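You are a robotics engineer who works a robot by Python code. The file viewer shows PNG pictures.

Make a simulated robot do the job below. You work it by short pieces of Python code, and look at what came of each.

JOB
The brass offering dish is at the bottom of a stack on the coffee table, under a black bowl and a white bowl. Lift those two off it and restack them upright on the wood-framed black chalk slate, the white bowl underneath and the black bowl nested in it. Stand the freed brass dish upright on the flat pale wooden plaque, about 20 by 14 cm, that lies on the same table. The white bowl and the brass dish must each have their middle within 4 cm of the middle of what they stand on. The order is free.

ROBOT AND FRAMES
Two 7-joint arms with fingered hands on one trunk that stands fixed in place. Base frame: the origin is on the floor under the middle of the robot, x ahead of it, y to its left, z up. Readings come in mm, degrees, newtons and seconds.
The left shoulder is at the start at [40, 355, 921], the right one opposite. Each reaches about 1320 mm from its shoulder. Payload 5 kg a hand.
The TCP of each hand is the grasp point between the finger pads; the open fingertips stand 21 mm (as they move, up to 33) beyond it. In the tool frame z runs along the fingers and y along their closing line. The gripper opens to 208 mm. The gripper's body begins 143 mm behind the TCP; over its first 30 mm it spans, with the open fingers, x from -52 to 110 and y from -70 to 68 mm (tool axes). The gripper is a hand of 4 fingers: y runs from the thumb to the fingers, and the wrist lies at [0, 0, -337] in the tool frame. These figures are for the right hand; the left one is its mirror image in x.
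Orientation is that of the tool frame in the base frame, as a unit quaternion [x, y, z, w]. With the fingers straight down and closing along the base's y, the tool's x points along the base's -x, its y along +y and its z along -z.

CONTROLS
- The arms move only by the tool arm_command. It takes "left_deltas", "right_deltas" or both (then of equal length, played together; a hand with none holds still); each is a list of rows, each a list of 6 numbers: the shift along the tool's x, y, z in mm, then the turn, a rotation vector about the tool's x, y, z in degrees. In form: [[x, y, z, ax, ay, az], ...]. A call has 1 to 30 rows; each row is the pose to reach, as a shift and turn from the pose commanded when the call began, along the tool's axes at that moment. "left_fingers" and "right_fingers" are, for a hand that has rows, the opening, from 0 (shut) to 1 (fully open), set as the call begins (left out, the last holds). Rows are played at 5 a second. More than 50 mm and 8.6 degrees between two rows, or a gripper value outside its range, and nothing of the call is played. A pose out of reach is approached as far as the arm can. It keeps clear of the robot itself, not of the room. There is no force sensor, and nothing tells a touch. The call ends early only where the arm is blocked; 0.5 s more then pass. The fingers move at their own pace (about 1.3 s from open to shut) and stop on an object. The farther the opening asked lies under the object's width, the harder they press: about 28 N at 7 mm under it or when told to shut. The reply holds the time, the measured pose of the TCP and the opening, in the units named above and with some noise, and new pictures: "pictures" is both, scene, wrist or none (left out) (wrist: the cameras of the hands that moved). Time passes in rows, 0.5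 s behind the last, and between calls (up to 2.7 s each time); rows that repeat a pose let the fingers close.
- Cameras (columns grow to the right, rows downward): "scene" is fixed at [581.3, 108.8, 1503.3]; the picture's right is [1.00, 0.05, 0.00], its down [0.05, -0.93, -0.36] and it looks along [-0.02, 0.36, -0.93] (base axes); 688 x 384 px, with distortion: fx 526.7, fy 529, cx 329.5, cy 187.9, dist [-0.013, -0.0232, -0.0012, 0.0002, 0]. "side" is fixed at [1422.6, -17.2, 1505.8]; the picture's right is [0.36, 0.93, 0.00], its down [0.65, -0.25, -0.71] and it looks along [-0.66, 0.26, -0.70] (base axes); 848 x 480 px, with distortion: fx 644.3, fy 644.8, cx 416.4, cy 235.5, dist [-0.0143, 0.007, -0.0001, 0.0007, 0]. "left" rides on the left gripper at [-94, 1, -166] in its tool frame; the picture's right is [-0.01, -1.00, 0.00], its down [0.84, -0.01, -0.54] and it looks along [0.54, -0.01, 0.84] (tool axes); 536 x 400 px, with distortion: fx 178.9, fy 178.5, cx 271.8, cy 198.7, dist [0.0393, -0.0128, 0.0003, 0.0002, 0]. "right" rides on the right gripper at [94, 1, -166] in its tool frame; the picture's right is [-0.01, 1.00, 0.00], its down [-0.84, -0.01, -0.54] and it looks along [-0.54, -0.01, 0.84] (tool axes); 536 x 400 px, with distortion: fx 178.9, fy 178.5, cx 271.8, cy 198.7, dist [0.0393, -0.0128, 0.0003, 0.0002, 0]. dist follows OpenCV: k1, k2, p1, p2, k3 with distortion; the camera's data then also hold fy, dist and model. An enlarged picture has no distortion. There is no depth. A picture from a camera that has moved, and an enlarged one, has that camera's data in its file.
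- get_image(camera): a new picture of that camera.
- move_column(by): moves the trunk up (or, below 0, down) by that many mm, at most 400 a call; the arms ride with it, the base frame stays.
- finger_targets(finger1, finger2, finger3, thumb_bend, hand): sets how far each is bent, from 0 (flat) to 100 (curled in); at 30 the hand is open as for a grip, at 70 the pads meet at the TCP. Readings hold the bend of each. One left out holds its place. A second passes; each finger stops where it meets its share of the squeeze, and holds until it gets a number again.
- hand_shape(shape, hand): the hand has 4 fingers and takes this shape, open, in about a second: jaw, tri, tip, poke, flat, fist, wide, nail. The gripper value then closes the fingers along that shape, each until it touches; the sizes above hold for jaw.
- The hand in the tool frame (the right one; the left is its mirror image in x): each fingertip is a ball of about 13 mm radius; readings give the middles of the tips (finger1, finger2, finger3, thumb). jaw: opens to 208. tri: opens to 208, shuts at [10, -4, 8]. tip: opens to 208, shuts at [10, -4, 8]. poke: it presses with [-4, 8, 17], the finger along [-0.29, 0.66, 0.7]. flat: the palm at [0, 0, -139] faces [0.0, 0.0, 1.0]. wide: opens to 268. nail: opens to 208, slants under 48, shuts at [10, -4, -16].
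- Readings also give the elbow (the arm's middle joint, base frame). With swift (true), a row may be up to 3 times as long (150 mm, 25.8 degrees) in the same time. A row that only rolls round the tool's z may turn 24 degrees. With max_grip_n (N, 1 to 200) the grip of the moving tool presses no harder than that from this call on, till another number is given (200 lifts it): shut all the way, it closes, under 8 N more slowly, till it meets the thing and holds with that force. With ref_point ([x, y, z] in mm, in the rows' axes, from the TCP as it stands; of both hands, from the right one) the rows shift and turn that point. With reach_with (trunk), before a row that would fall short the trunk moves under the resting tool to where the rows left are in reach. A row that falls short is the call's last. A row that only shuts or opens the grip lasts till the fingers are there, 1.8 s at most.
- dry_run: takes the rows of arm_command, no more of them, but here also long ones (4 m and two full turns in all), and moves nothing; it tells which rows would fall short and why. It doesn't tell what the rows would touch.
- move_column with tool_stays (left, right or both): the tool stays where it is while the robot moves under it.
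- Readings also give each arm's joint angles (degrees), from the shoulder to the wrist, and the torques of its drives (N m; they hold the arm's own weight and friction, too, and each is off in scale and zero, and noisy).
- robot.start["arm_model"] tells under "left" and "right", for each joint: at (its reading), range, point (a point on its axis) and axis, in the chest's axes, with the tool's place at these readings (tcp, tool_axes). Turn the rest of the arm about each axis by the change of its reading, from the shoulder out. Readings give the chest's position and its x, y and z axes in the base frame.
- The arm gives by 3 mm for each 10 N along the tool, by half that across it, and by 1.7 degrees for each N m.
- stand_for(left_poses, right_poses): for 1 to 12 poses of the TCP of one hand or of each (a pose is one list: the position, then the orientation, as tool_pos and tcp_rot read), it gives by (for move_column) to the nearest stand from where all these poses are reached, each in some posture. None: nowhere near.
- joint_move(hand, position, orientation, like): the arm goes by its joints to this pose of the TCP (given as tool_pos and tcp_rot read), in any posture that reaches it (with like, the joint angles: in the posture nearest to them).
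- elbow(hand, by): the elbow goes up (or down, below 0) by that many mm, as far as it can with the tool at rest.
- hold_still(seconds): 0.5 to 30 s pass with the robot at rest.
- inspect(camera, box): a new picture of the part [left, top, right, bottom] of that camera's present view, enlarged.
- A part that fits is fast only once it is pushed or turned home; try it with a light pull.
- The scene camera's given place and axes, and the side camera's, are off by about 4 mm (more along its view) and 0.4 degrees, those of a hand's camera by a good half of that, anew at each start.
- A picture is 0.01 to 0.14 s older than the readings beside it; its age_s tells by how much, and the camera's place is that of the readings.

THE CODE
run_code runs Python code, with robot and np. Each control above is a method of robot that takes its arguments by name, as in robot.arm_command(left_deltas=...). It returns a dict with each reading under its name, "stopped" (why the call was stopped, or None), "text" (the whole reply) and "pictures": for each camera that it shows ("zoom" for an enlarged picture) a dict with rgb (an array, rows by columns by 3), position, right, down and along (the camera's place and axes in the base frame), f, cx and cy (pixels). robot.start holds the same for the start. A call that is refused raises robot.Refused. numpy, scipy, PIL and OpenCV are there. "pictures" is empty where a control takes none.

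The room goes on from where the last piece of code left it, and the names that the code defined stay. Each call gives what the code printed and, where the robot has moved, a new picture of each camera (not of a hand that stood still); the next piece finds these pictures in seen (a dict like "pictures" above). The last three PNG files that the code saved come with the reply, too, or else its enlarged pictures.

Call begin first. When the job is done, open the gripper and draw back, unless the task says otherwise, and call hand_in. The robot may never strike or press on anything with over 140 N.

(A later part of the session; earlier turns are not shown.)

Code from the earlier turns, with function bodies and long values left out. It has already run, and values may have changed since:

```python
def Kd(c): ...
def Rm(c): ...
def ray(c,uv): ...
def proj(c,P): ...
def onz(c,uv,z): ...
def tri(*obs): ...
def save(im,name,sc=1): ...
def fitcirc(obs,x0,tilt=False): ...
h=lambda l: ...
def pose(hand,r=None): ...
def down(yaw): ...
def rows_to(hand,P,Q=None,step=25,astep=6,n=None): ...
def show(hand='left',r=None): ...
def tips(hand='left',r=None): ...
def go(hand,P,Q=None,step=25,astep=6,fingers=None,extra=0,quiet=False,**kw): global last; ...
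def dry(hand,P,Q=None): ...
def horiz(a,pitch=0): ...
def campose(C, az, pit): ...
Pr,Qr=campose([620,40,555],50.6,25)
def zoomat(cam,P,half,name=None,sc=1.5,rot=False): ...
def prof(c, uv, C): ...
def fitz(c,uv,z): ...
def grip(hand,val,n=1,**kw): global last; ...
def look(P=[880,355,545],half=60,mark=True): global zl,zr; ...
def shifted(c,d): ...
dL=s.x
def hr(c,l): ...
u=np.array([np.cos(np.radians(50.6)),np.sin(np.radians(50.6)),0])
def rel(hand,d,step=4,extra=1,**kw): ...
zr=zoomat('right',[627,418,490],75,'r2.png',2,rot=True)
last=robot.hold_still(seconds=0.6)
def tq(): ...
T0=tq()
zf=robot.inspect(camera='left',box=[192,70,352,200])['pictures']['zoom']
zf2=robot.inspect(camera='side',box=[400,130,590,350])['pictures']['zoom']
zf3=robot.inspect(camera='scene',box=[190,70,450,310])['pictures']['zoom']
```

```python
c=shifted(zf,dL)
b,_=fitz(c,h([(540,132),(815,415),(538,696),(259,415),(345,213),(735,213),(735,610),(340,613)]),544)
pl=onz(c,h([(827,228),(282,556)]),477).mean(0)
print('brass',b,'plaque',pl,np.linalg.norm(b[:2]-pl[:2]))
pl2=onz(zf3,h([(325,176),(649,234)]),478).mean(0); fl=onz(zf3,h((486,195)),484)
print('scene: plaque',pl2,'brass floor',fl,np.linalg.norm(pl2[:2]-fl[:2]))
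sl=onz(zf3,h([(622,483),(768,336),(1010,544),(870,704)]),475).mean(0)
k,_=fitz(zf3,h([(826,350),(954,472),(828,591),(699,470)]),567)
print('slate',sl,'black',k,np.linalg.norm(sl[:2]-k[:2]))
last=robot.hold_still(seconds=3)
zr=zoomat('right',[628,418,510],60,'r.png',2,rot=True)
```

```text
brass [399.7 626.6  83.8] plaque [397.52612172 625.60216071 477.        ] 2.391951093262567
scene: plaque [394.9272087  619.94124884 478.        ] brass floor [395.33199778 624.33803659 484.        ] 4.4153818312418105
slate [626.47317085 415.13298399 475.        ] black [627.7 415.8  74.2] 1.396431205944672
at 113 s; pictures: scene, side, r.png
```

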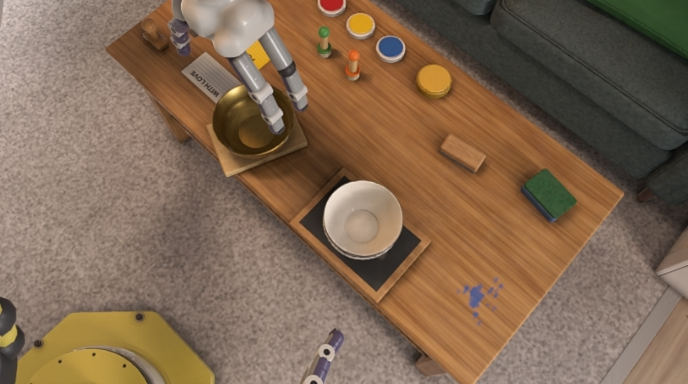

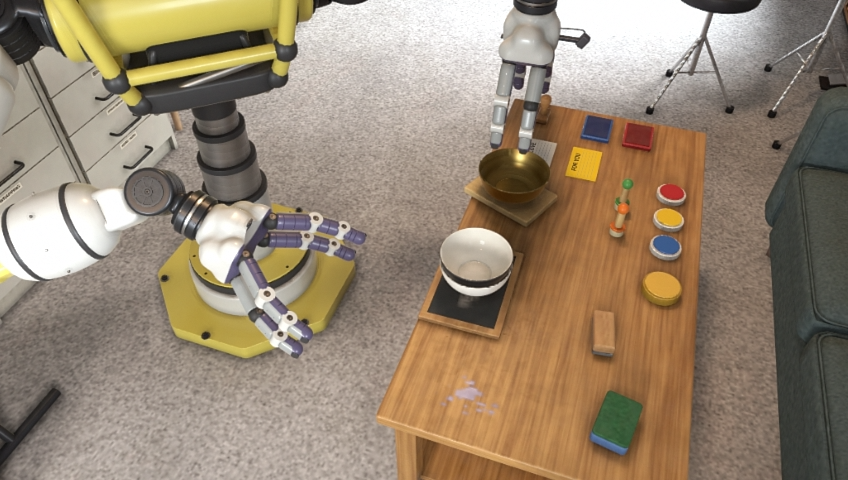

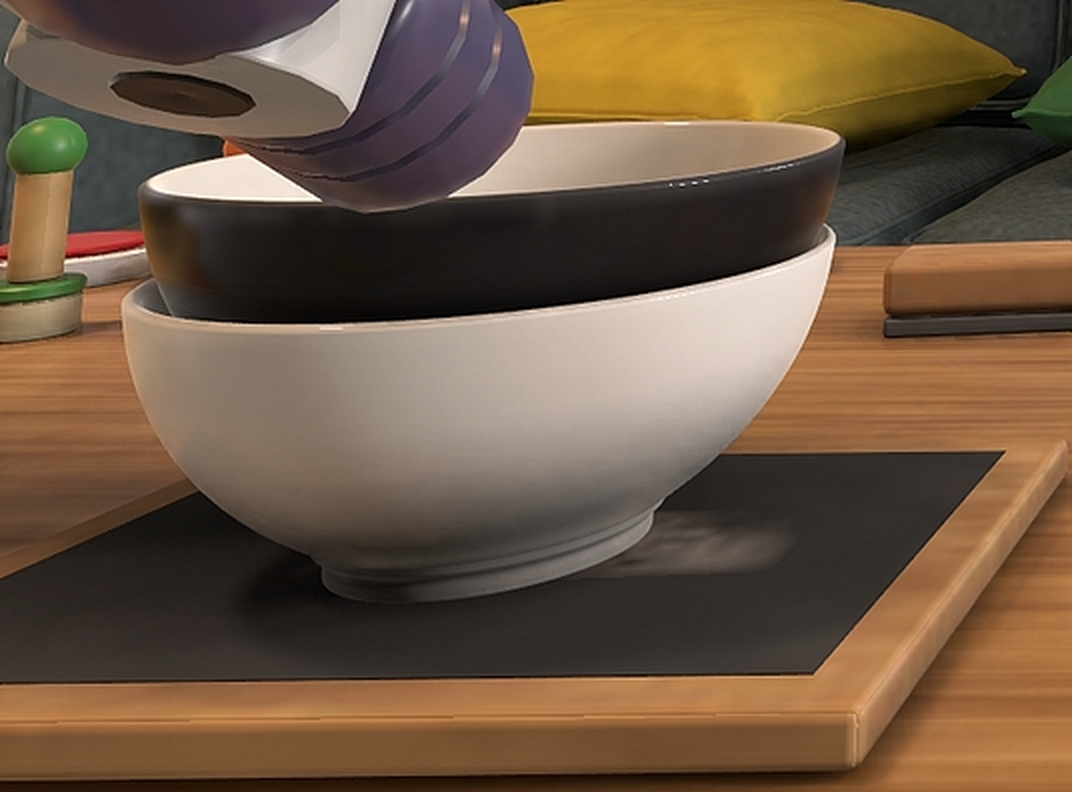

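Request:
hand_in()

```text
Handed in.
```

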